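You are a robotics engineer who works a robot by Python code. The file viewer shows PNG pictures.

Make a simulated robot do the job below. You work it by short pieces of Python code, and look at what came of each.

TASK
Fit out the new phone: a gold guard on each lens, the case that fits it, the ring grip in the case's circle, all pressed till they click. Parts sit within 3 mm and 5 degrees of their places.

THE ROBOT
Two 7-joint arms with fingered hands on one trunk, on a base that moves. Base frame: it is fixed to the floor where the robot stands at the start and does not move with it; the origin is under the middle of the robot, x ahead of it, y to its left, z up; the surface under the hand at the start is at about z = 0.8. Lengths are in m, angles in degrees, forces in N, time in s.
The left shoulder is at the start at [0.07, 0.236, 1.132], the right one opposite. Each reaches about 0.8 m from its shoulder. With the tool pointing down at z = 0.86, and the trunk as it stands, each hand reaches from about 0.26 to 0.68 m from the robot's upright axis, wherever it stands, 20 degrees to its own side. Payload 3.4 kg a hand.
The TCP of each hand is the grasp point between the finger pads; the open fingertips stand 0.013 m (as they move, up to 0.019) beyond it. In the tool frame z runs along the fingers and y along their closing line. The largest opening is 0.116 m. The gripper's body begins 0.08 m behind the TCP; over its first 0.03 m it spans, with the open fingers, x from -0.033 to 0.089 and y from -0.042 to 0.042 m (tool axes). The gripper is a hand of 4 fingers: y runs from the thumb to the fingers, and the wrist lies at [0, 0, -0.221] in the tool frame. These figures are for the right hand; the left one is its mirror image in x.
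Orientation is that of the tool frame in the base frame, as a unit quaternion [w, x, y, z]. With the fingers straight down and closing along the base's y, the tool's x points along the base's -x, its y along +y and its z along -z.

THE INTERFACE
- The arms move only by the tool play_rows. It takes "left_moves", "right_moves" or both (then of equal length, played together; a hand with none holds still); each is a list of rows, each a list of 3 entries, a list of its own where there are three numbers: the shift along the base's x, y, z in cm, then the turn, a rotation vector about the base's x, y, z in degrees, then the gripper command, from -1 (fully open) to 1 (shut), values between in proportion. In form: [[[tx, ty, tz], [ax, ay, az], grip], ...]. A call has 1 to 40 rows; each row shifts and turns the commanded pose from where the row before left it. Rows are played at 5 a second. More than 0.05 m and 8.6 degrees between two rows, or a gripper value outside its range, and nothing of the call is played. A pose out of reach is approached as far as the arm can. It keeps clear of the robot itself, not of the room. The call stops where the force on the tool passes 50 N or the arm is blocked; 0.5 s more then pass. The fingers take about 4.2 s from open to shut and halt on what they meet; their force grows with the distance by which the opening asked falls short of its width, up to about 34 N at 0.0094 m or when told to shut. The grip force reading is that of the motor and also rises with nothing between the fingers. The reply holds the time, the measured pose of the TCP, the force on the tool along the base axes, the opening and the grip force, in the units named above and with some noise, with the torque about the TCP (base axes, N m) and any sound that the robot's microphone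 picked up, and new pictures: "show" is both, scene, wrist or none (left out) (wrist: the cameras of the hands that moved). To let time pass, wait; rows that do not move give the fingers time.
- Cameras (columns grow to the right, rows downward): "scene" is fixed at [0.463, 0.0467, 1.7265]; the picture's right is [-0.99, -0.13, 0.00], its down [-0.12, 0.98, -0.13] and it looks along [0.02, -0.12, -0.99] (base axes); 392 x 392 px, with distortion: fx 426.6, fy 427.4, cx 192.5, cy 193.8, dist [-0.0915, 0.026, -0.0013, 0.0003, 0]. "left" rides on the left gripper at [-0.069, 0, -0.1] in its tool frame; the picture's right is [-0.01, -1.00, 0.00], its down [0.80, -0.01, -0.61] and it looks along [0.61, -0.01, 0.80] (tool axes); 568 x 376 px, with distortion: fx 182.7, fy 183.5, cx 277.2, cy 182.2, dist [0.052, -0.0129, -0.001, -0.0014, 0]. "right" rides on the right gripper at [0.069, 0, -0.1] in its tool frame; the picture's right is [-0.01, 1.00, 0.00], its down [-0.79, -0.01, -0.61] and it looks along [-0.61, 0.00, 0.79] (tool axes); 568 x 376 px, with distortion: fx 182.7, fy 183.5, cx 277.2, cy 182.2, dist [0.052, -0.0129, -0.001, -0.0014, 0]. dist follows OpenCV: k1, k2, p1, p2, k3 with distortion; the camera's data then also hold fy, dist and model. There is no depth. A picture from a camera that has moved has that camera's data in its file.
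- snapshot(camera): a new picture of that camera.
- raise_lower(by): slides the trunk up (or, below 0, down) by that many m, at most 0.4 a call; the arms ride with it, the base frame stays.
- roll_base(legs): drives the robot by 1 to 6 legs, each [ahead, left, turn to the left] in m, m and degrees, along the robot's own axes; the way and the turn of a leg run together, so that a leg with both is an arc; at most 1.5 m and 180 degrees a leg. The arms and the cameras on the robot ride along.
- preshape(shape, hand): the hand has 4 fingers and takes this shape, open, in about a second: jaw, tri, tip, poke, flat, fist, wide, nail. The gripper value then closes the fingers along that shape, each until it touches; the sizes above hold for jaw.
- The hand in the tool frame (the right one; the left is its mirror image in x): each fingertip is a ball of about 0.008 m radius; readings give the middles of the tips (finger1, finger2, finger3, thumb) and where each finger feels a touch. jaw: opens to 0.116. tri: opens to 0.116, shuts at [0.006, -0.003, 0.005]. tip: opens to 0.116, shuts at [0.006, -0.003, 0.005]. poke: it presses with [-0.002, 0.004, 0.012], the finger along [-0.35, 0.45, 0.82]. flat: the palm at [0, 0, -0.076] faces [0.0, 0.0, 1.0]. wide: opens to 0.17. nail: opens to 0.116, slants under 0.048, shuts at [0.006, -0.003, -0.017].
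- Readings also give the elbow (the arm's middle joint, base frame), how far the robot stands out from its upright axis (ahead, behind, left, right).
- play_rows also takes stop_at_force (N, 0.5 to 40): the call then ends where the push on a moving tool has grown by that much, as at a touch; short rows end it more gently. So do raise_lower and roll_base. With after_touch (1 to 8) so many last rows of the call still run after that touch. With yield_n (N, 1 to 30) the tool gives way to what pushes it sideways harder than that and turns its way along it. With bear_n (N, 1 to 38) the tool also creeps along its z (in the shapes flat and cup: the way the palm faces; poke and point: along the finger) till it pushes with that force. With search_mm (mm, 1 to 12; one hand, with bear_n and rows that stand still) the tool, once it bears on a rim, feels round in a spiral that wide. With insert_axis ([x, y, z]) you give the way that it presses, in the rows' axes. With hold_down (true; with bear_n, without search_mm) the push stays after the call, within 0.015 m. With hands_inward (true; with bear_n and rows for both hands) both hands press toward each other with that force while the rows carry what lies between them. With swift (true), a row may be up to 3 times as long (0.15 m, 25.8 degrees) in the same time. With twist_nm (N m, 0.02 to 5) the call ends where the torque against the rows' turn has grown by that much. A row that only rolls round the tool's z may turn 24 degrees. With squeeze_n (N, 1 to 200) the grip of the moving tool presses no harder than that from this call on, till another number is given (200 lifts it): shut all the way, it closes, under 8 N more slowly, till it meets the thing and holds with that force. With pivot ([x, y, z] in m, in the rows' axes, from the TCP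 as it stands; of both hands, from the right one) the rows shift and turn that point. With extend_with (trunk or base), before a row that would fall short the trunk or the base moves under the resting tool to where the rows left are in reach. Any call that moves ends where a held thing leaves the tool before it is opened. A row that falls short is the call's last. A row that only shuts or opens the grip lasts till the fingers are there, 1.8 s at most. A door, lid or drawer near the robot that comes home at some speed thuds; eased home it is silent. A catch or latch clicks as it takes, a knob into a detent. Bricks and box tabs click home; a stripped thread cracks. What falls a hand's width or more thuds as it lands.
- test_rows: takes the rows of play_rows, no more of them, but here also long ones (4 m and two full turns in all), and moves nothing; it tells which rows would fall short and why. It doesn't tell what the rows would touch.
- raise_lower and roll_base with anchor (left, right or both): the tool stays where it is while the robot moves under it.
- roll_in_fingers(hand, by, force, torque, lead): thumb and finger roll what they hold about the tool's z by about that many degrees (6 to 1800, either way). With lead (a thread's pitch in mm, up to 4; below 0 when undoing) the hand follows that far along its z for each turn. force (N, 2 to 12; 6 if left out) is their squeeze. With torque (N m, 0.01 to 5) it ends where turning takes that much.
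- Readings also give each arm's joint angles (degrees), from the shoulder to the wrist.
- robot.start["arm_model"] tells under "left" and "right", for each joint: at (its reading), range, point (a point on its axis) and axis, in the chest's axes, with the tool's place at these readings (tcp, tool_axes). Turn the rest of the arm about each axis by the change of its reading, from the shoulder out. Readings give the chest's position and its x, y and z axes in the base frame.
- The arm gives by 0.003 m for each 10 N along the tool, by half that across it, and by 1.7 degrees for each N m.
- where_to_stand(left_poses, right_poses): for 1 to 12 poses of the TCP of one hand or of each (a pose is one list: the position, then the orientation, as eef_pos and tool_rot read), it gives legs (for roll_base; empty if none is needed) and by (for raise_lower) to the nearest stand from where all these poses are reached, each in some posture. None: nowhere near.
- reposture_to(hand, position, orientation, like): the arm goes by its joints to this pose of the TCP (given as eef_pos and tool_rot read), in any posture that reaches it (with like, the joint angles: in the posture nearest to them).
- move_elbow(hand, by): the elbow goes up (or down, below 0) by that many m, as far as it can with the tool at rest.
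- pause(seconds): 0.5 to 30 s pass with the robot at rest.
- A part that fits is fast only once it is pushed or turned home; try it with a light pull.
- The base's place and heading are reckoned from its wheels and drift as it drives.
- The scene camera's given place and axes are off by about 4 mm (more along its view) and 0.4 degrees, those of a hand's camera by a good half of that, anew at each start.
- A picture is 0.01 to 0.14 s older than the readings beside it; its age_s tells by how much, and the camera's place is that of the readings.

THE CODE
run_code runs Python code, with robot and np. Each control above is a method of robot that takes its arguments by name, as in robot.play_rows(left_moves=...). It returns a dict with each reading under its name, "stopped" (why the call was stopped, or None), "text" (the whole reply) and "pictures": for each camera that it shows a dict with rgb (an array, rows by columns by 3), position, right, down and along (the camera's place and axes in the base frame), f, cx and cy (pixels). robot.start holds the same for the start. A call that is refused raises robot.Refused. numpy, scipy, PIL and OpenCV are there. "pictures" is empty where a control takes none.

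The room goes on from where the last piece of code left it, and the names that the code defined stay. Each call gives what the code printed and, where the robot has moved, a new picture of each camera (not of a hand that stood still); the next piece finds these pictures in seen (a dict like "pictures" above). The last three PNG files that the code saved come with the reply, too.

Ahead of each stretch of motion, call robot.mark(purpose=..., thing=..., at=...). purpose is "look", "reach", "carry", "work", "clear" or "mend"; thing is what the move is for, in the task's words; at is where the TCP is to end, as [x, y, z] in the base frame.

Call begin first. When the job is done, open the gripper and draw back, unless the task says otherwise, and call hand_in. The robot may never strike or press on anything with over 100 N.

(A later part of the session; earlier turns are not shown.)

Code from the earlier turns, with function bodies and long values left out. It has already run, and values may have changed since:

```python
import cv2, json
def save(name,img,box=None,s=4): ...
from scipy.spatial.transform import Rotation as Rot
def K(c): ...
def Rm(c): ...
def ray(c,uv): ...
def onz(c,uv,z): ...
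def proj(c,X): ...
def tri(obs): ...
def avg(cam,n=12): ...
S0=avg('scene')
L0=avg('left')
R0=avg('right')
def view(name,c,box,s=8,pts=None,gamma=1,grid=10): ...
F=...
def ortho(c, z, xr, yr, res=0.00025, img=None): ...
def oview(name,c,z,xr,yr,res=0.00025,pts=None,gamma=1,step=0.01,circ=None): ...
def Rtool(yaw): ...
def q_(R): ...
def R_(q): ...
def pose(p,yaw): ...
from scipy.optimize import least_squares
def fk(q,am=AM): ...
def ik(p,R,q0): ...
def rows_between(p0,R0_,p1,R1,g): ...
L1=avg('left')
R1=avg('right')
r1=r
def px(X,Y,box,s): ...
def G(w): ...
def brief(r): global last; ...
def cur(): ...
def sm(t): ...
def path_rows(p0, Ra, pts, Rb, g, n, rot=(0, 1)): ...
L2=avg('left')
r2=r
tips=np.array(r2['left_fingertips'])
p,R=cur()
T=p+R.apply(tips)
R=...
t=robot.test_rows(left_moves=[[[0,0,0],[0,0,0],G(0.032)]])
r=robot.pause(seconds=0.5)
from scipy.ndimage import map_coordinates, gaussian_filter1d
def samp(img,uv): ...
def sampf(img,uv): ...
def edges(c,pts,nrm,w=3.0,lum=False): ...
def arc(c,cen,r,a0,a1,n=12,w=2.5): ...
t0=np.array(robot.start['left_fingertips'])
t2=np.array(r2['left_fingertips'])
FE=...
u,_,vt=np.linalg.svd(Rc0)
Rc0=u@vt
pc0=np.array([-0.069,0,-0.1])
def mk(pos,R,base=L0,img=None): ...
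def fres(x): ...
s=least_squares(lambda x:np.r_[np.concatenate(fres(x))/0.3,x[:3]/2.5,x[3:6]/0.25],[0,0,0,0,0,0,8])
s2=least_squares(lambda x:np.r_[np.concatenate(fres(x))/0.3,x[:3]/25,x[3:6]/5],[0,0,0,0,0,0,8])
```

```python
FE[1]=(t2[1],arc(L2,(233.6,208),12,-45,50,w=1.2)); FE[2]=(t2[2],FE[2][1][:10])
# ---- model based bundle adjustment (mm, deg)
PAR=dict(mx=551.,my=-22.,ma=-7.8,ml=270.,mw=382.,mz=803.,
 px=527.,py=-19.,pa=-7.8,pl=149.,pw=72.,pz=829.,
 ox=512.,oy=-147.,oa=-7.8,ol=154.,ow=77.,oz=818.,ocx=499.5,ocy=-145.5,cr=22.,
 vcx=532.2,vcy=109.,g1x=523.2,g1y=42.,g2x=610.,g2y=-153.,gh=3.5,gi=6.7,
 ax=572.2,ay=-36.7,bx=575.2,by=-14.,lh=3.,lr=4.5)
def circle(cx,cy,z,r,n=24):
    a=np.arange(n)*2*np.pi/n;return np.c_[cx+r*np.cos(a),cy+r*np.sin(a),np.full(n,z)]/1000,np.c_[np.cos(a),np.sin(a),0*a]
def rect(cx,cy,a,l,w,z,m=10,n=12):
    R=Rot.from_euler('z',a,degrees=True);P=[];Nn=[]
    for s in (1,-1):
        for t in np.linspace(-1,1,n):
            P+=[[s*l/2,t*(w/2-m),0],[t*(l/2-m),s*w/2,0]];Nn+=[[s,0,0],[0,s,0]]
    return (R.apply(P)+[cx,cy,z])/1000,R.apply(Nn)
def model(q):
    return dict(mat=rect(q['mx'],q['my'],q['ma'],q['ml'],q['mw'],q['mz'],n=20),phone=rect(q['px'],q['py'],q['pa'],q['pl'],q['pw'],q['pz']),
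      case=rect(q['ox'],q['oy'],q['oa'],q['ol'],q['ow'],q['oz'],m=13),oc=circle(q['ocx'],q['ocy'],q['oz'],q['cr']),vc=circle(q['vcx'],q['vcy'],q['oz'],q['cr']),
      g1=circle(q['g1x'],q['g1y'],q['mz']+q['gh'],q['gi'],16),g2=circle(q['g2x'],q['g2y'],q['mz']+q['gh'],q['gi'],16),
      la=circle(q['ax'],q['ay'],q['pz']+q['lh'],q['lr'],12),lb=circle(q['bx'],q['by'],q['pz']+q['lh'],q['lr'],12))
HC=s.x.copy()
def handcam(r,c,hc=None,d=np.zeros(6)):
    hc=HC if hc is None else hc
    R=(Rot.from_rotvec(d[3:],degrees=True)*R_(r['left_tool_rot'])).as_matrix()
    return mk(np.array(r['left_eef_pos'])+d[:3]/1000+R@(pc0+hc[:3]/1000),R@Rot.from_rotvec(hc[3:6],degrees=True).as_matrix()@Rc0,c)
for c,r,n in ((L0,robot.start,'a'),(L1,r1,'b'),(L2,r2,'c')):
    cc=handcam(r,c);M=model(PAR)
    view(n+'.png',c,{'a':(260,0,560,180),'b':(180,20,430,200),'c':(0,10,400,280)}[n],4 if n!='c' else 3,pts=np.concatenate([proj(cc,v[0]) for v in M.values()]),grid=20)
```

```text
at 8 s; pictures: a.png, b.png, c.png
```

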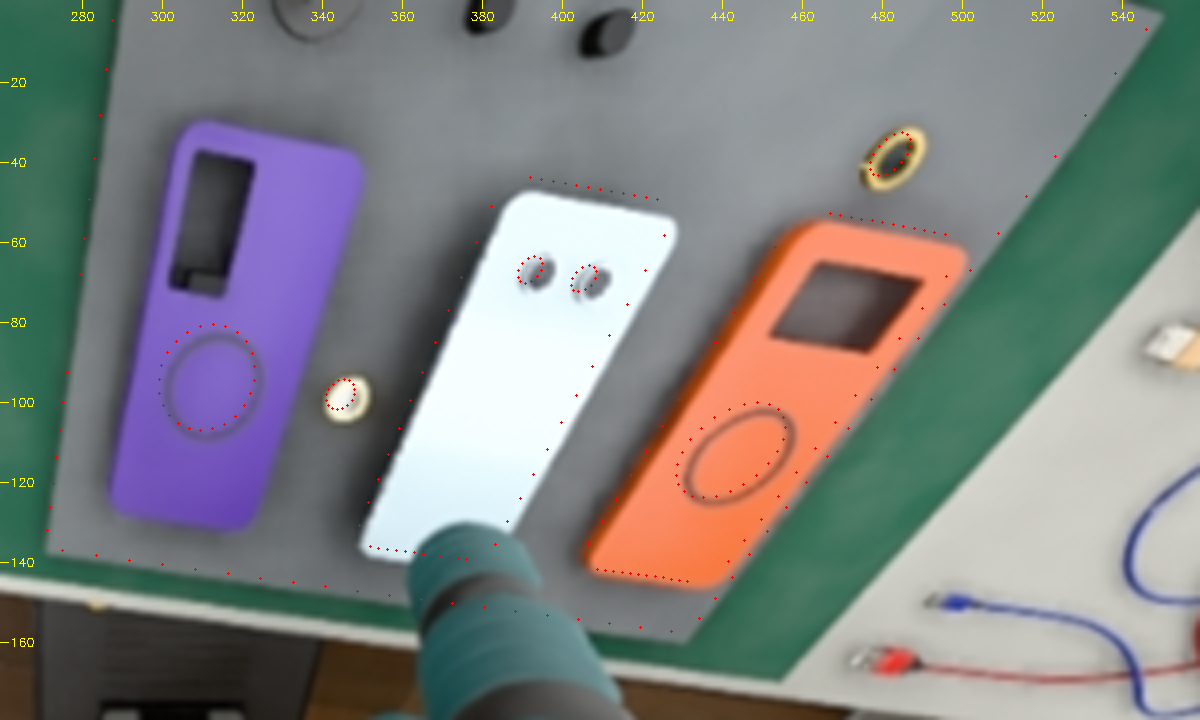

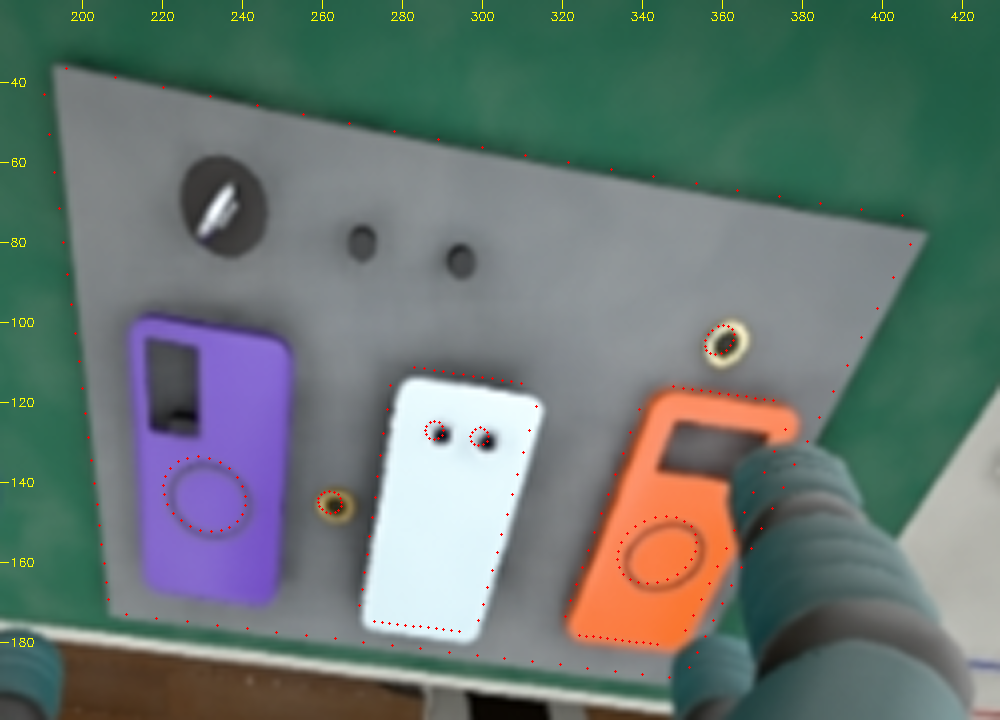

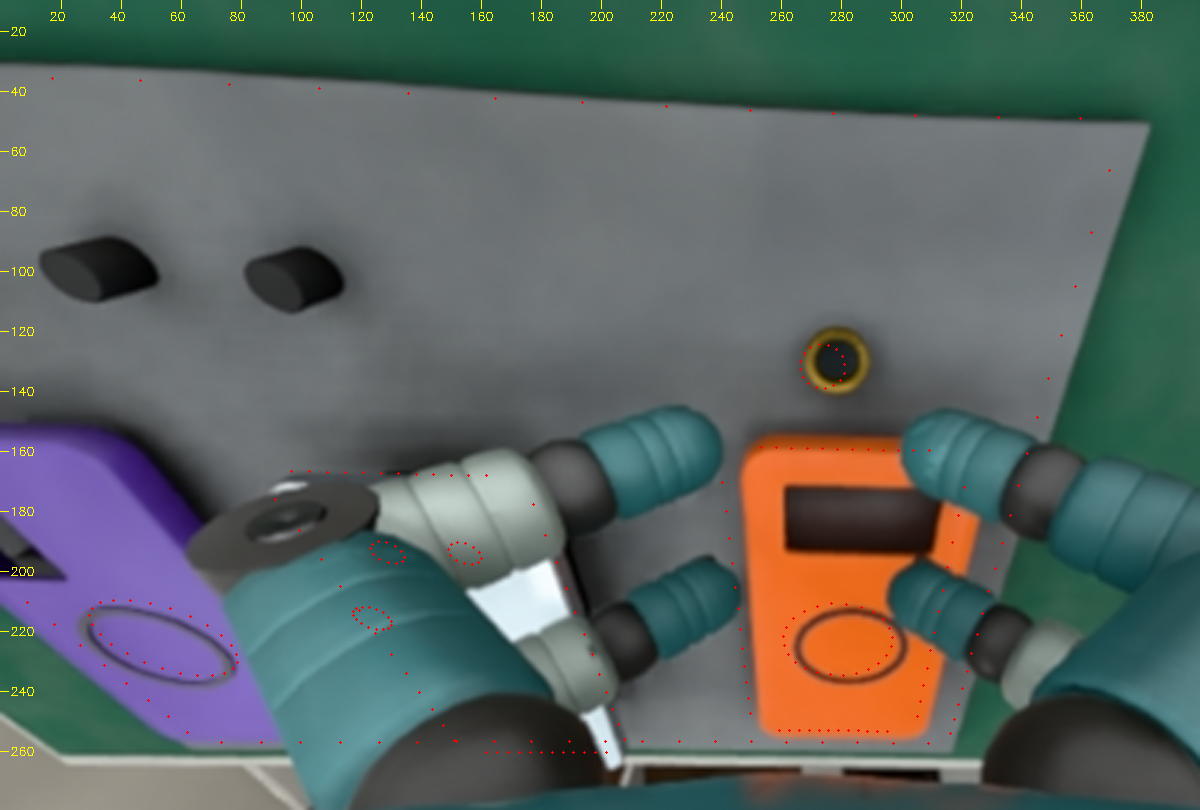

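```python
from scipy.ndimage import spline_filter
def prep(c):
    if 'sp' not in c: c['sp']=[spline_filter(c['f32'][...,k],3,mode='nearest') for k in range(3)]
    return c['sp']
def samp2(c,uv):
    sp=prep(c);return np.stack([map_coordinates(sp[k],[uv[...,1],uv[...,0]],order=3,mode='nearest',prefilter=False) for k in range(3)],-1)
LW=np.array([.299,.587,.114])
def isgreen(v): return (v[:,1]>v[:,0]*1.35)&(v[:,1]>v[:,2]*1.12)
def isgray(v): return (np.ptp(v,axis=1)<0.2*v.mean(1)+4)&(v.mean(1)<165)
def isor(v): return (v[:,0]>v[:,2]*1.7)&(v[:,0]>v[:,1]*1.3)&(v[:,0]>150)
def measure(V,cc,M,w):
    out={};c=V['c'];H,Wd=c['rgb'].shape[:2]
    for k,(X,Nn) in M.items():
        if k not in V['use']: continue
        Xc=(X-cc['position'])@Rm(cc)
        uv=proj(cc,X);tg=proj(cc,X+np.cross(Nn,[0,0,1])*1e-4)-uv;o=proj(cc,X+Nn*1e-4)-uv
        n=np.c_[tg[:,1],-tg[:,0]];n/=np.linalg.norm(n,axis=1,keepdims=True)+1e-12;n*=np.sign((n*o).sum(1))[:,None]
        ok=(uv[:,0]>6)&(uv[:,0]<Wd-7)&(uv[:,1]>6)&(uv[:,1]<H-7)&(Xc[:,2]>0)&(np.hypot(Xc[:,0],Xc[:,1])<1.8*Xc[:,2])
        if 'mask' in V: ok&=V['mask'][np.clip(uv[:,1],0,H-1).astype(int),np.clip(uv[:,0],0,Wd-1).astype(int)]==0
        ww=w if k in('mat','phone','case','oc','vc') else min(w,2.5)
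        t=np.arange(-ww-3,ww+3.01,0.1);v=samp2(c,np.clip(uv,-10,600)[:,None]+n[:,None]*t[None,:,None]);L=v@LW
        if k in('oc','vc'): d=gaussian_filter1d(L,7,axis=1,order=2)*100;th=3
        elif k in('g1','g2','la','lb'): d=gaussian_filter1d(L,5,axis=1,order=1)*10;th=8
        elif k=='case': d=-gaussian_filter1d(v[...,0],5,axis=1,order=1)*10;th=15
        else: d=-gaussian_filter1d(L,5,axis=1,order=1)*10;th=5 if k=='mat' else 20
        d[:,:30]=-1;d[:,-30:]=-1;i=d.argmax(1);ok&=(d.max(1)>th)&(i>30)&(i<len(t)-31)
        ar=np.arange(len(i));vi=v[ar,np.clip(i-28,0,None)];vo=v[ar,np.clip(i+28,0,len(t)-1)]
        if k=='mat': ok&=isgray(vi)&isgreen(vo)
        if k=='phone': ok&=(vi.min(1)>160)&isgray(vo)
        if k=='case': ok&=isor(vi)&(((cc['position']-X)*Nn).sum(1)<0.01)&~(vo[:,2]>vo[:,0]*1.3)
        if ok.any(): out[k]=(np.where(ok)[0],(uv+n*t[i][:,None])[ok],n[ok])
    return out
ALL=['mat','phone','case','oc','vc','g1','g2','la','lb']
VIEWS=[dict(n='S0',c=S0,r=None,d=np.array([0,6,0,0,0,0.]),use=[k for k in ALL if k!='g2'],sig=(5,.5)),
 dict(n='L0',c=L0,r=robot.start,d=np.zeros(6),use=['mat','phone','case','oc','vc'],sig=(3,.3)),
 dict(n='L1',c=L1,r=r1,d=np.zeros(6),use=ALL,sig=(2,.2)),
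 dict(n='L2',c=L2,r=r2,d=np.zeros(6),use=['mat','case','oc','vc','g2'],sig=(.7,.15)),
 dict(n='R0',c=R0,r=None,d=np.zeros(6),use=['mat','phone','case','oc'],sig=(5,.5)),
 dict(n='R1',c=R1,r=None,d=np.zeros(6),use=['mat','phone','case','oc','vc'],sig=(5,.5))]
def vcam(V,hc=None,d=None):
    d=V['d'] if d is None else d
    if V['r'] is not None: return handcam(V['r'],V['c'],hc,d)
    c=V['c'];return mk(c['position']+d[:3]/1000,Rot.from_rotvec(d[3:],degrees=True).as_matrix()@Rm(c),c)
def ba(ws,verbose=True):
    global HC
    keys=list(PAR)
    for w in ws:
        M=model(PAR);ms=[measure(V,vcam(V),M,w) for V in VIEWS]
        x0=np.r_[[PAR[k] for k in keys],HC,np.concatenate([V['d'] for V in VIEWS])];nk=len(keys)
        def f(x,det=False):
            q=dict(zip(keys,x));hc=x[nk:nk+7];M=model(q);E=[];Pr=[np.concatenate(fres(hc))/1.2,hc[:3]/2.5,hc[3:6]/.3,(x[:nk]-x0[:nk])/10,[(q['gh']-3.5)/.7,(q['lh']-3)/.7]];D={}
            for j,V in enumerate(VIEWS):
                d=x[nk+7+6*j:nk+13+6*j];cc=vcam(V,hc,d);Pr+=[d[:3]/V['sig'][0],d[3:]/V['sig'][1]]
                for k,(i,uv,n) in ms[j].items():
                    e=((proj(cc,M[k][0][i])-uv)*n).sum(1);D[V['n'],k]=e;e=e/0.4;E.append(np.sign(e)*np.sqrt(np.log1p(e*e)))
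            return D if det else np.concatenate(E+Pr)
        s=least_squares(f,x0,max_nfev=15);x=s.x
        PAR.update(zip(keys,x));HC=x[nk:nk+7].copy()
        for j,V in enumerate(VIEWS):V['d']=x[nk+7+6*j:nk+13+6*j].copy()
    print({k:round(float(v),1) for k,v in PAR.items()});print('HC',HC.round(2))
    D=f(x,True)
    for V in VIEWS: print(V['n'],V['d'].round(2),{k[1]:(len(e),round(float(np.median(abs(e))),2)) for k,e in D.items() if k[0]==V['n']} if verbose else '')
for k in ('my','py','oy','ocy','vcy','g1y','g2y','ay','by'):PAR[k]-=3.3
for k in ('ocx','vcx','g1x','ax','bx','ox'):PAR[k]-=1.5
PAR['px']-=4;PAR['py']-=1
import time;t_=time.time();ba([5,4,3,2]);print(time.time()-t_)
```

```text
{'mx': 551.8, 'my': -26.8, 'ma': -8.4, 'ml': 270.1, 'mw': 380.9, 'mz': 805.8, 'px': 527.2, 'py': -23.2, 'pa': -8.5, 'pl': 147.6, 'pw': 71.5, 'pz': 835.1, 'ox': 513.6, 'oy': -152.9, 'oa': -8.4, 'ol': 152.3, 'ow': 76.0, 'oz': 822.5, 'ocx': 501.5, 'ocy': -151.1, 'cr': 20.9, 'vcx': 533.3, 'vcy': 102.7, 'g1x': 526.0, 'g1y': 36.0, 'g2x': 612.5, 'g2y': -158.2, 'gh': 3.6, 'gi': 6.1, 'ax': 574.9, 'ay': -41.7, 'bx': 578.3, 'by': -19.5, 'lh': 3.5, 'lr': 4.2}
HC [-1.27 -2.96 -3.78  0.02  0.12 -0.15  7.73]
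S0 [-2.7   0.4  -0.17  0.33 -0.11 -0.15] {'mat': (76, 0.1), 'phone': (48, 0.1), 'case': (36, 0.09), 'oc': (24, 0.1), 'vc': (24, 0.1), 'g1': (16, 0.08), 'la': (12, 0.18), 'lb': (12, 0.1)}
L0 [ 1.67 -2.66 -0.78 -0.02 -0.02 -0.11] {'mat': (37, 0.1), 'phone': (39, 0.1), 'case': (33, 0.1), 'oc': (24, 0.01), 'vc': (24, 0.09)}
L1 [ 0.43 -1.26  0.32  0.04 -0.09  0.08] {'mat': (68, 0.1), 'phone': (48, 0.1), 'case': (17, 0.09), 'oc': (24, 0.01), 'vc': (24, 0.01), 'g1': (16, 0.34), 'g2': (16, 0.21), 'la': (12, 0.11), 'lb': (12, 0.09)}
L2 [-0.03  0.29 -0.19 -0.02  0.04  0.03] {'mat': (26, 0.02), 'case': (32, 0.1), 'oc': (24, 0.1), 'vc': (24, 0.22), 'g2': (16, 0.67)}
R0 [-0.55 -0.34  5.2   0.08  0.09 -0.01] {'mat': (63, 0.1), 'phone': (31, 0.2), 'case': (24, 0.1), 'oc': (24, 0.09)}
R1 [-2.54  0.22  4.9   0.11 -0.05 -0.04] {'mat': (52, 0.09), 'phone': (47, 0.2), 'case': (15, 0.09), 'oc': (24, 0.1), 'vc': (24, 0.09)}
14.176305532455444
at 8 s; pictures: none, as the robot has not moved
```

```python
view('a.png',L2,(205,135,255,230),12,gamma=.5,grid=5)
view('b.png',L2,(288,135,338,230),12,gamma=.5,grid=5)
R2=avg('right')
view('c.png',R2,(330,110,568,330),5,gamma=.7)
```

```text
at 8 s; pictures: a.png, b.png, c.png
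```

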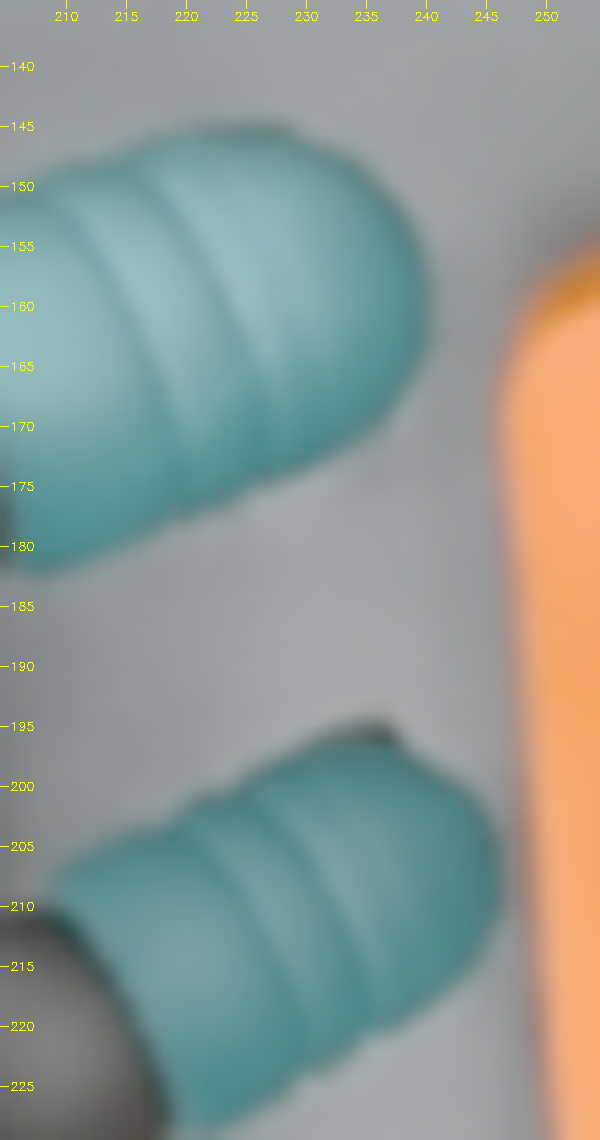

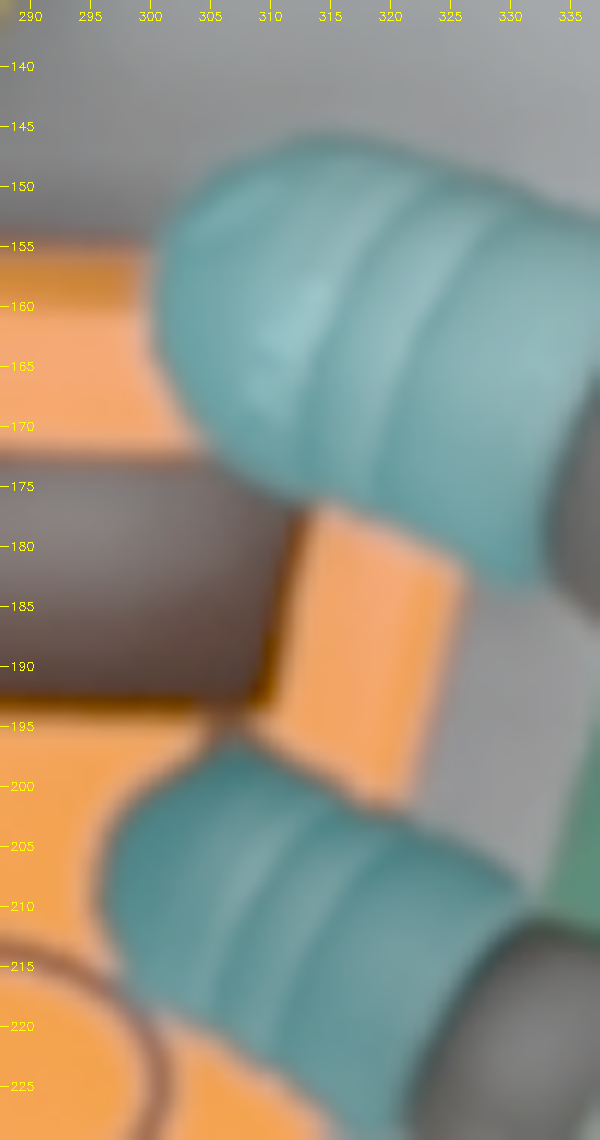

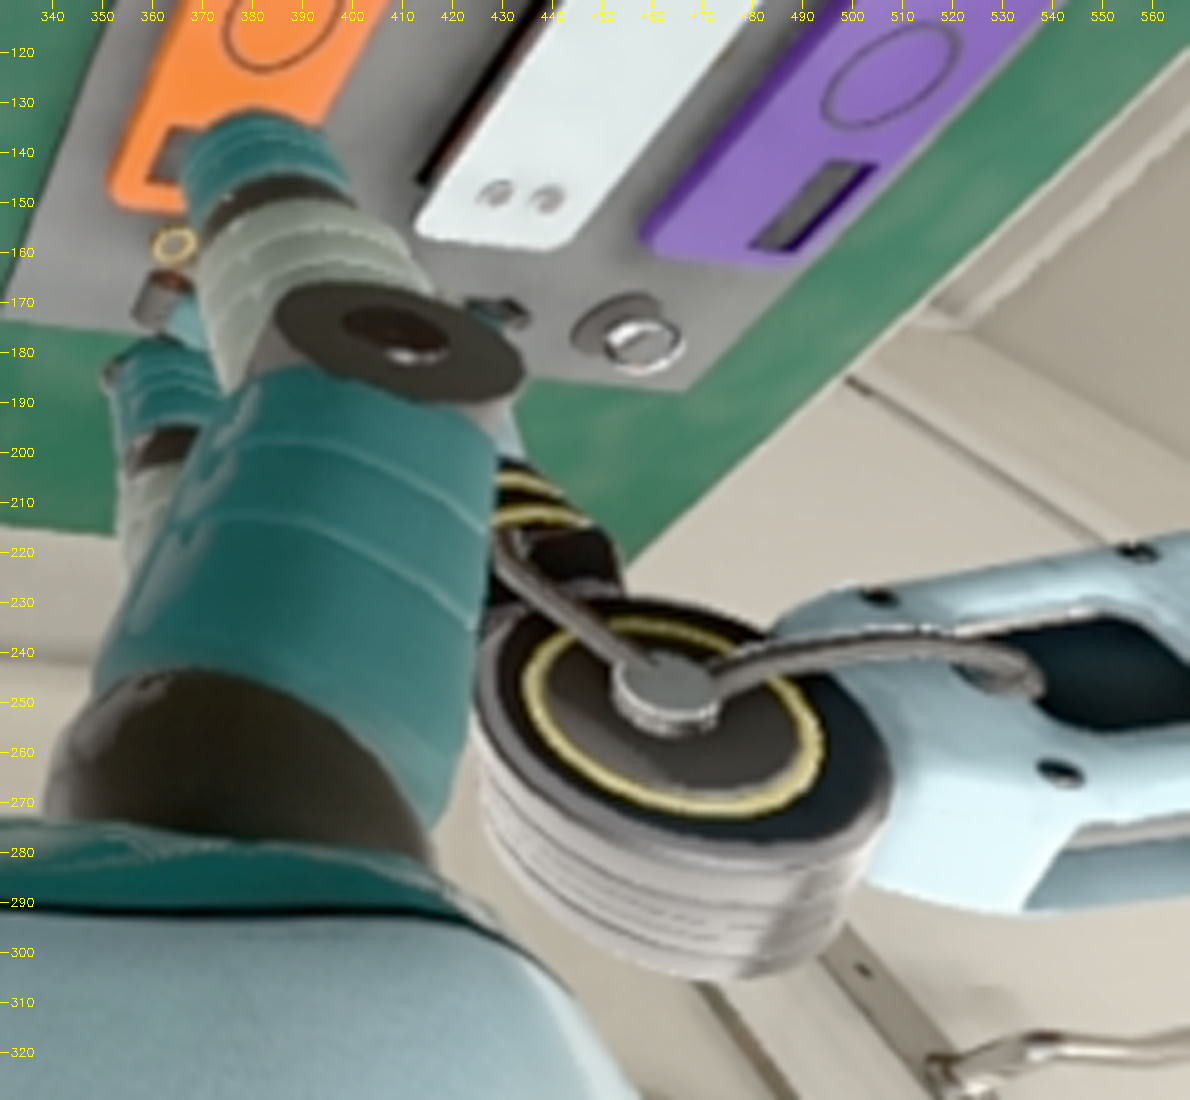

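```python
PIN=np.array([0.019,0,-0.0175])
Rg=Rtool(-7)
tgt=np.array([PAR['g2x']/1000,PAR['g2y']/1000,PAR['mz']/1000+0.008+0.006])-Rg.apply(PIN);print(tgt)
robot.mark(purpose="reach",thing="gold guard",at=tgt.tolist())
p,R=cur()
r=robot.play_rows(left_moves=path_rows(p,R,[tgt+[0,0,0.03],tgt],Rg,G(0.032),7));brief(r)
L3=avg('left');r3=r
def fmask(c):
    v=cv2.GaussianBlur(c['f32'],(0,0),1);m=((v[...,2]>v[...,0]*1.22+4)&(v[...,2]>v[...,1]*.92)&(v[...,1]>v[...,0]*1.15)).astype(np.uint8)
    m[268:]=1
    return cv2.dilate(cv2.morphologyEx(m,cv2.MORPH_OPEN,np.ones((5,5),np.uint8)),np.ones((9,9),np.uint8))
def addview(n,c,r,use,sig=(1,.15)):
    VIEWS.append(dict(n=n,c=c,r=r,d=np.zeros(6),use=use,sig=sig,mask=fmask(c)))
addview('L3',L3,r3,['mat','case','oc','g2'])
ba([4,2])
def intool(V,X):
    d=V['d'];R=Rot.from_rotvec(d[3:],degrees=True)*R_(V['r']['left_tool_rot'])
    return R.inv().apply(np.array(X)-np.array(V['r']['left_eef_pos'])-d[:3]/1000)
print(intool(VIEWS[-1],np.array([PAR['g2x'],PAR['g2y'],PAR['mz']])/1000))
cc=vcam(VIEWS[-1]);M=model(PAR)
view('a.png',L3,(195,135,345,270),7,pts=np.concatenate([proj(cc,v[0]) for v in M.values()]),gamma=.6)
```

```text
[ 0.6314045  -0.16048405  0.8023327 ]
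clock: 10.0
left_eef_pos: [0.6325, -0.1598, 0.8041]
left_tool_rot: [0.002, 0.061, 0.998, 0.0]
left_contact_force: [0.6, 0.3, -0.7]
left_wrist_torque: [0.0, 0.01, 0.0]
left_gripper_width: 0.0321
left_gripper_force: 0.2
left_fingertips: [[-0.0191, 0.0244, -0.0178], [0.0188, 0.0239, -0.0178], [0.0187, -0.0236, -0.0167], [-0.0192, -0.0244, -0.0172]]
left_joint angles: [80.4, 6.1, -95.5, 61.5, -95.5, 79.5, -40.6]
left joints allow a turn about the tool's z of: [130.0, -210.0]
robot x, y, heading: [0.1014, -0.1657, -0.4]
{'mx': 552.0, 'my': -27.0, 'ma': -8.3, 'ml': 269.7, 'mw': 380.4, 'mz': 806.5, 'px': 527.4, 'py': -23.4, 'pa': -8.5, 'pl': 147.4, 'pw': 71.5, 'pz': 835.7, 'ox': 513.9, 'oy': -153.0, 'oa': -8.5, 'ol': 152.1, 'ow': 75.8, 'oz': 823.1, 'ocx': 501.8, 'ocy': -151.1, 'cr': 20.9, 'vcx': 533.5, 'vcy': 102.3, 'g1x': 526.1, 'g1y': 35.7, 'g2x': 613.0, 'g2y': -157.7, 'gh': 5.0, 'gi': 6.5, 'ax': 575.0, 'ay': -41.9, 'bx': 578.4, 'by': -19.7, 'lh': 3.5, 'lr': 4.2}
HC [-1.27 -2.95 -3.77  0.03  0.13 -0.14  7.73]
S0 [-2.82  0.29 -0.78  0.31 -0.13 -0.12] {'mat': (76, 0.1), 'phone': (48, 0.1), 'case': (36, 0.06), 'oc': (24, 0.05), 'vc': (24, 0.1), 'g1': (16, 0.25), 'la': (12, 0.19), 'lb': (12, 0.1)}
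L0 [ 1.63 -3.09 -0.68 -0.02 -0.04 -0.07] {'mat': (37, 0.09), 'phone': (39, 0.1), 'case': (34, 0.09), 'oc': (24, 0.01), 'vc': (24, 0.1)}
L1 [ 0.39 -1.47  0.42  0.05 -0.09  0.11] {'mat': (68, 0.09), 'phone': (48, 0.1), 'case': (17, 0.1), 'oc': (24, 0.01), 'vc': (24, 0.0), 'g1': (16, 0.56), 'g2': (16, 0.39), 'la': (12, 0.11), 'lb': (12, 0.1)}
L2 [ 0.02  0.24  0.2  -0.01  0.04  0.06] {'mat': (26, 0.07), 'case': (32, 0.1), 'oc': (24, 0.11), 'vc': (24, 0.21), 'g2': (16, 0.12)}
R0 [-0.01 -0.55  5.14  0.1   0.07  0.02] {'mat': (63, 0.09), 'phone': (31, 0.19), 'case': (24, 0.11), 'oc': (24, 0.09)}
R1 [-2.05  0.37  4.85  0.12 -0.06 -0.01] {'mat': (52, 0.08), 'phone': (47, 0.18), 'case': (15, 0.1), 'oc': (24, 0.1), 'vc': (24, 0.09)}
L3 [-0.14  0.22 -0.81 -0.03  0.01 -0.07] {'mat': (14, 0.05), 'case': (6, 0.26), 'g2': (16, 0.11)}
[ 0.01945464 -0.00055139 -0.00332608]
at 10 s; pictures: scene, left, a.png
```

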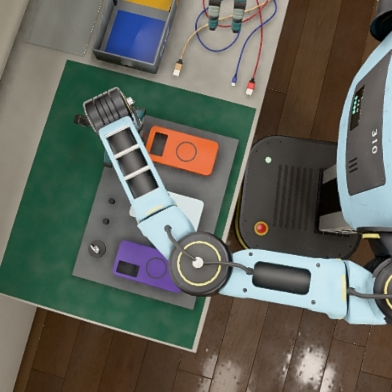

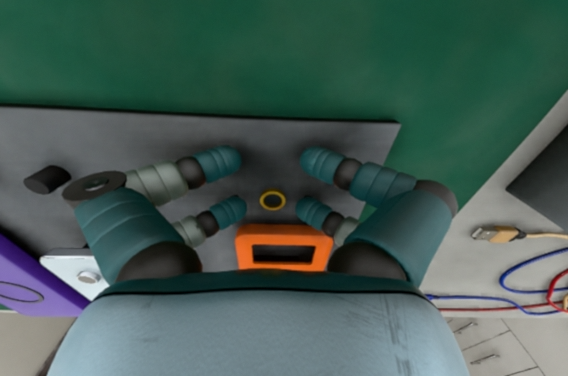

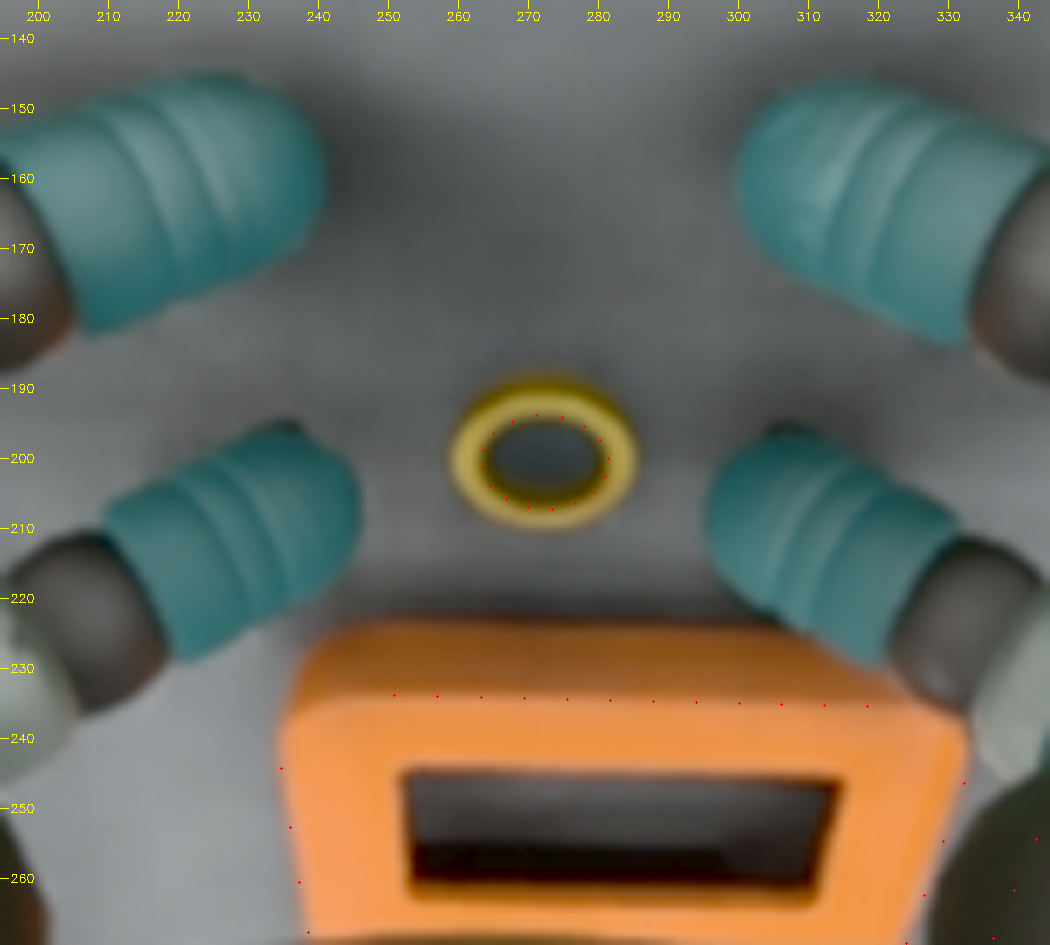

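```python
def lview(name,c,box,s=16,lo=None,hi=None,pts=None):
    x0,y0,x1,y1=box;L=c['f32']@LW;a=L[y0:y1,x0:x1];lo=a.min() if lo is None else lo;hi=a.max() if hi is None else hi
    im=np.repeat((np.clip((L-lo)/(hi-lo),0,1)*255).astype(np.uint8)[...,None],3,2);view(name,im,box,s,grid=5,pts=pts)
lview('a.png',L3,(250,180,295,220));lview('b.png',L2,(255,108,303,152))
for y in range(184,215):print(y,L3['f32'][y,271:274].mean(0).round(0),(L3['f32'][y,271:274].mean(0)@LW).round(0))
view('c.png',L3,(20,235,130,310),9,gamma=.8)
```

```text
184 [39. 42. 43.] 41.0
185 [38. 40. 40.] 39.0
186 [38. 39. 36.] 38.0
187 [42. 39. 29.] 39.0
188 [48. 40. 18.] 40.0
189 [51. 39.  2.] 38.0
190 [63. 48.  0.] 47.0
191 [97. 78. 11.] 76.0
192 [122. 102.  28.] 99.0
193 [112.  94.  32.] 92.0
194 [69. 58. 20.] 57.0
195 [31. 29. 14.] 28.0
196 [22. 26. 23.] 24.0
197 [20. 26. 26.] 24.0
198 [18. 24. 25.] 23.0
199 [17. 23. 23.] 21.0
200 [16. 22. 22.] 20.0
201 [15. 20. 20.] 19.0
202 [16. 19. 17.] 18.0
203 [18. 19. 14.] 18.0
204 [24. 22. 10.] 21.0
205 [29. 22.  2.] 22.0
206 [37. 26.  0.] 26.0
207 [71. 52.  2.] 52.0
208 [112.  86.  28.] 87.0
209 [120.  96.  45.] 97.0
210 [84. 69. 40.] 70.0
211 [56. 51. 41.] 51.0
212 [50. 50. 49.] 50.0
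213 [48. 49. 49.] 49.0
214 [45. 47. 47.] 46.0
at 10 s; pictures: a.png, b.png, c.png
```

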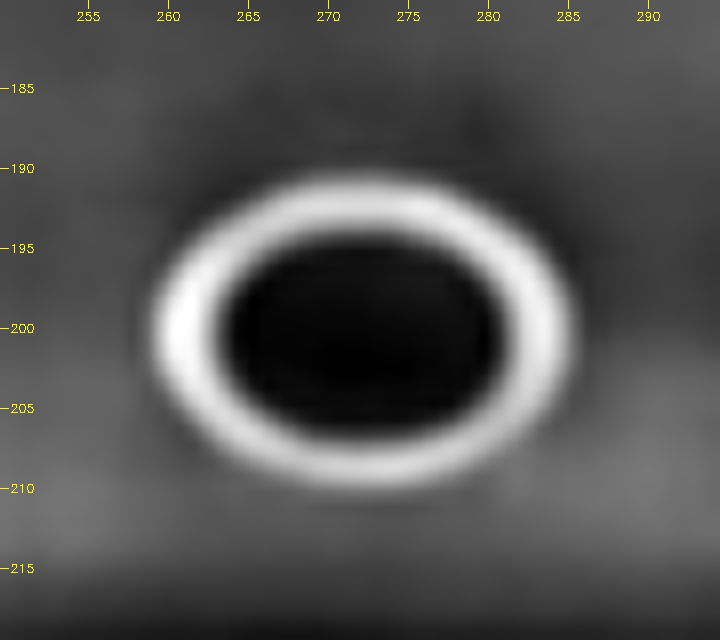

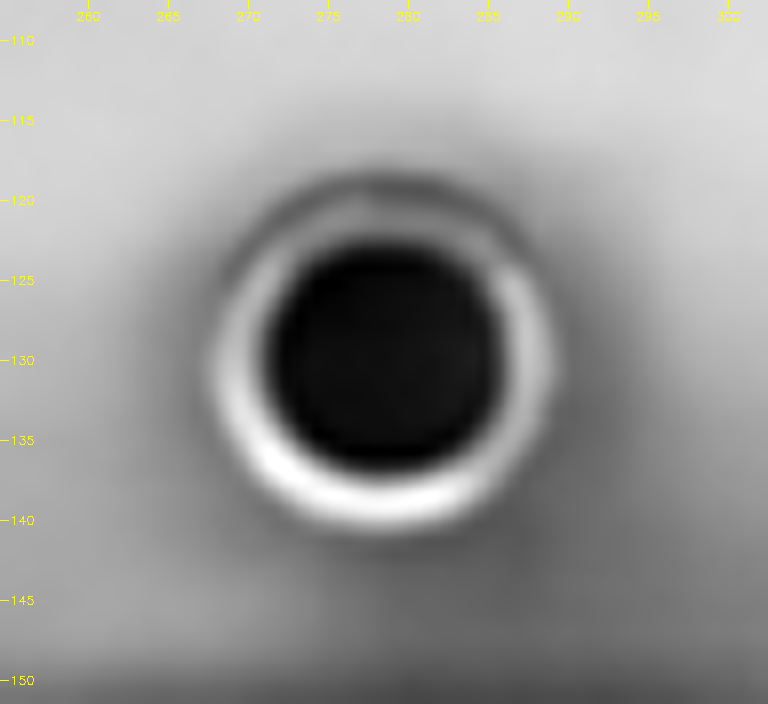

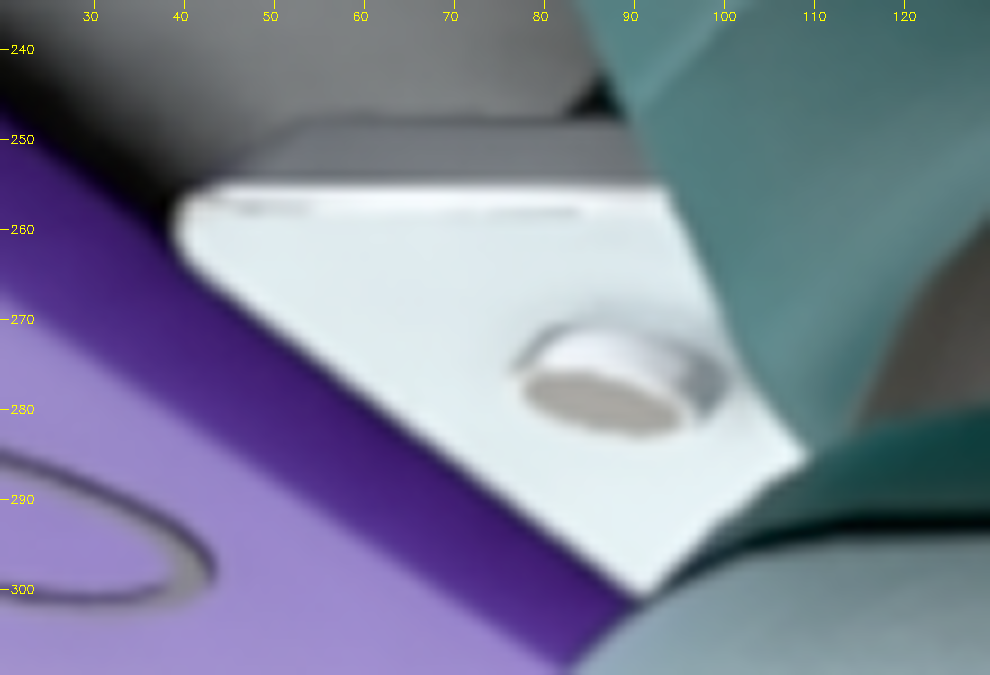

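```python
robot.mark(purpose="reach",thing="gold guard",at=[0.632,-0.1603,0.797])
Z=[0,0,0]
r=robot.play_rows(left_moves=[[[-0.05,-0.05,-0.3],Z,G(0.032)]]+[[Z,Z,G(0.032)]]*4,bear_n=3);brief(r)
```

```text
clock: 11.2
left_eef_pos: [0.6318, -0.1608, 0.7994]
left_tool_rot: [0.002, 0.061, 0.998, 0.0]
left_contact_force: [0.6, -0.3, 2.8]
left_mean force: [0.03, -0.27, 2.39]
left_wrist_torque: [-0.01, 0.03, 0.0]
left_gripper_width: 0.0321
left_gripper_force: 0.1
left_fingertips: [[-0.0191, 0.0244, -0.0178], [0.0188, 0.0239, -0.0178], [0.0193, -0.0237, -0.0182], [-0.0195, -0.024, -0.0185]]
left_touch: [[-0.0172, 0.0221, -0.0086], [0.0204, 0.0229, -0.0084], [0.0206, -0.0229, -0.0087], [-0.0168, -0.0223, -0.0074]]
left_joint angles: [80.0, 5.8, -95.8, 61.0, -95.8, 79.1, -40.7]
left joints allow a turn about the tool's z of: [130.0, -210.0]
robot x, y, heading: [0.1014, -0.1657, -0.4]
at 11 s; pictures: scene, left
```

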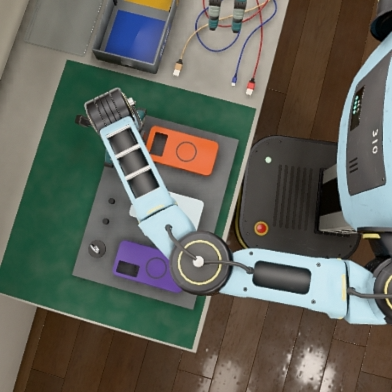

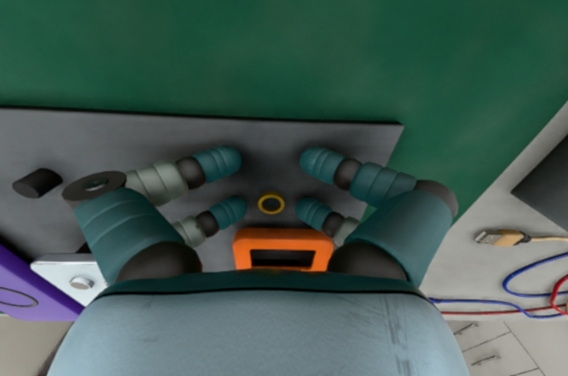

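```python
r=robot.play_rows(left_moves=[[Z,Z,1]]*3,bear_n=3,squeeze_n=5);brief(r)
L4=avg('left');r4=r
view('a.png',L4,(215,135,330,240),9,gamma=.6)
```

```text
clock: 13.4
left_eef_pos: [0.6314, -0.1604, 0.7999]
left_tool_rot: [0.001, 0.061, 0.998, 0.0]
left_contact_force: [0.3, -0.3, 4.7]
left_mean force: [0.48, -0.49, 3.78]
left_wrist_torque: [0.03, 0.05, 0.02]
left_gripper_width: 0.001
left_gripper_force: 5.0
left_fingertips: [[-0.0189, 0.0064, -0.0185], [0.0193, 0.0122, -0.0182], [0.0188, -0.013, -0.018], [-0.0193, -0.0061, -0.0185]]
left_touch: [-, [0.0182, 0.009, -0.0107], [0.02, -0.01, -0.0113], -]
left_joint angles: [80.1, 5.9, -95.7, 61.1, -95.7, 79.2, -40.6]
left joints allow a turn about the tool's z of: [130.0, -210.0]
robot x, y, heading: [0.1014, -0.1657, -0.4]
at 13 s; pictures: scene, left, a.png
```

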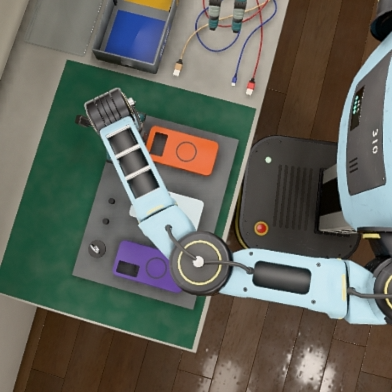

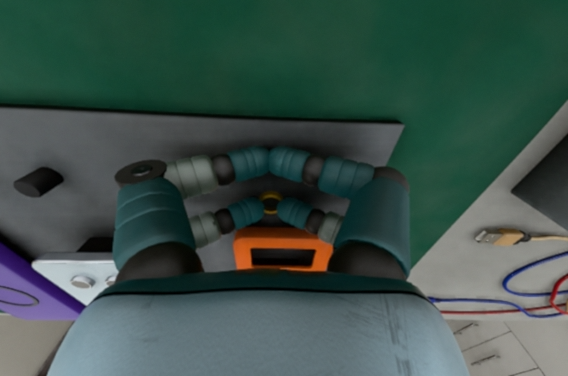

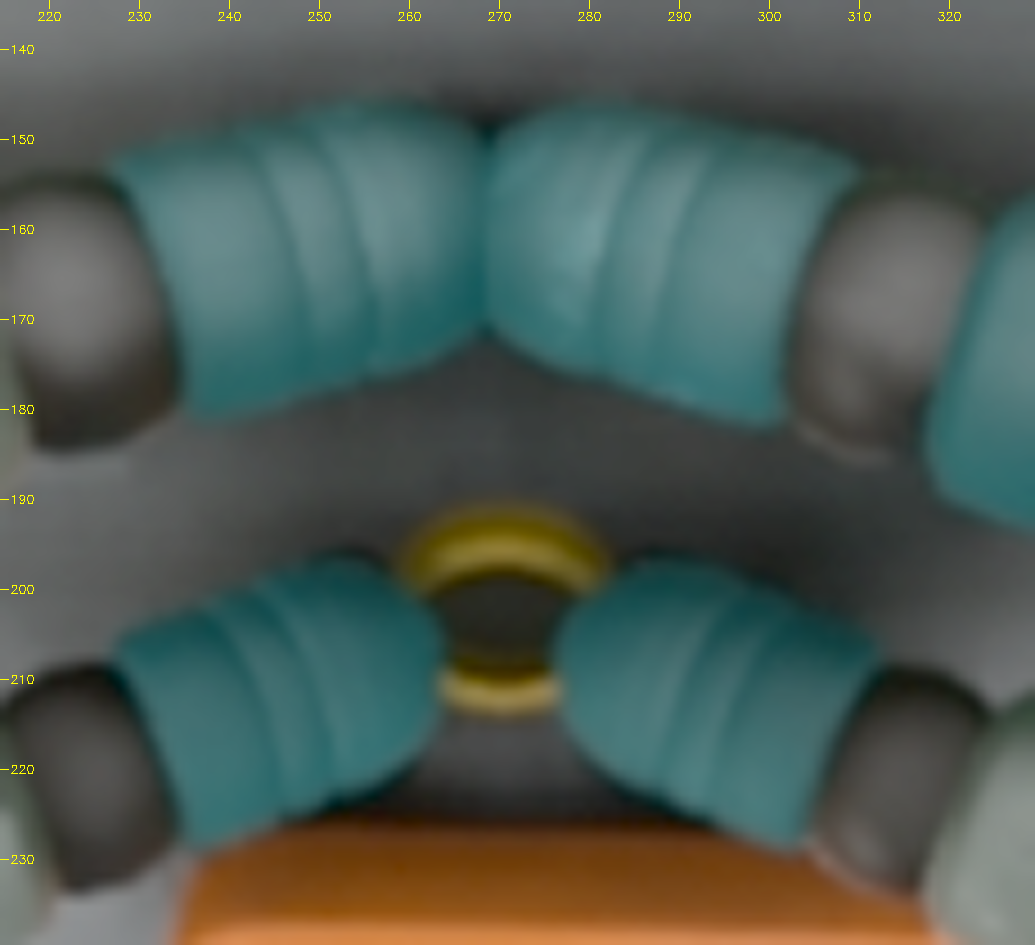

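```python
robot.mark(purpose="carry",thing="gold guard",at=[0.581,-0.001,0.84])
r=robot.play_rows(left_moves=[[[0,0,0.8],Z,1]]*3);brief(r)
L5=avg('left');r5=r
view('a.png',L5,(215,135,330,240),9,gamma=.6)
```

```text
clock: 14.5
left_eef_pos: [0.631, -0.1597, 0.822]
left_tool_rot: [0.002, 0.061, 0.998, 0.0]
left_contact_force: [0.4, 0.7, 0.9]
left_wrist_torque: [0.01, 0.01, -0.03]
left_gripper_width: 0.0017
left_gripper_force: 3.1
left_fingertips: [[-0.0191, 0.009, -0.0183], [0.0193, 0.0122, -0.0182], [0.0188, -0.013, -0.018], [-0.0193, -0.0061, -0.0185]]
left_touch: [-, [0.0195, 0.0091, -0.0099], [0.0197, -0.0077, -0.0101], -]
left_joint angles: [82.2, 7.0, -94.7, 63.6, -94.7, 81.3, -39.6]
left joints allow a turn about the tool's z of: [130.0, -210.0]
robot x, y, heading: [0.1014, -0.1657, -0.4]
at 15 s; pictures: scene, left, a.png
```

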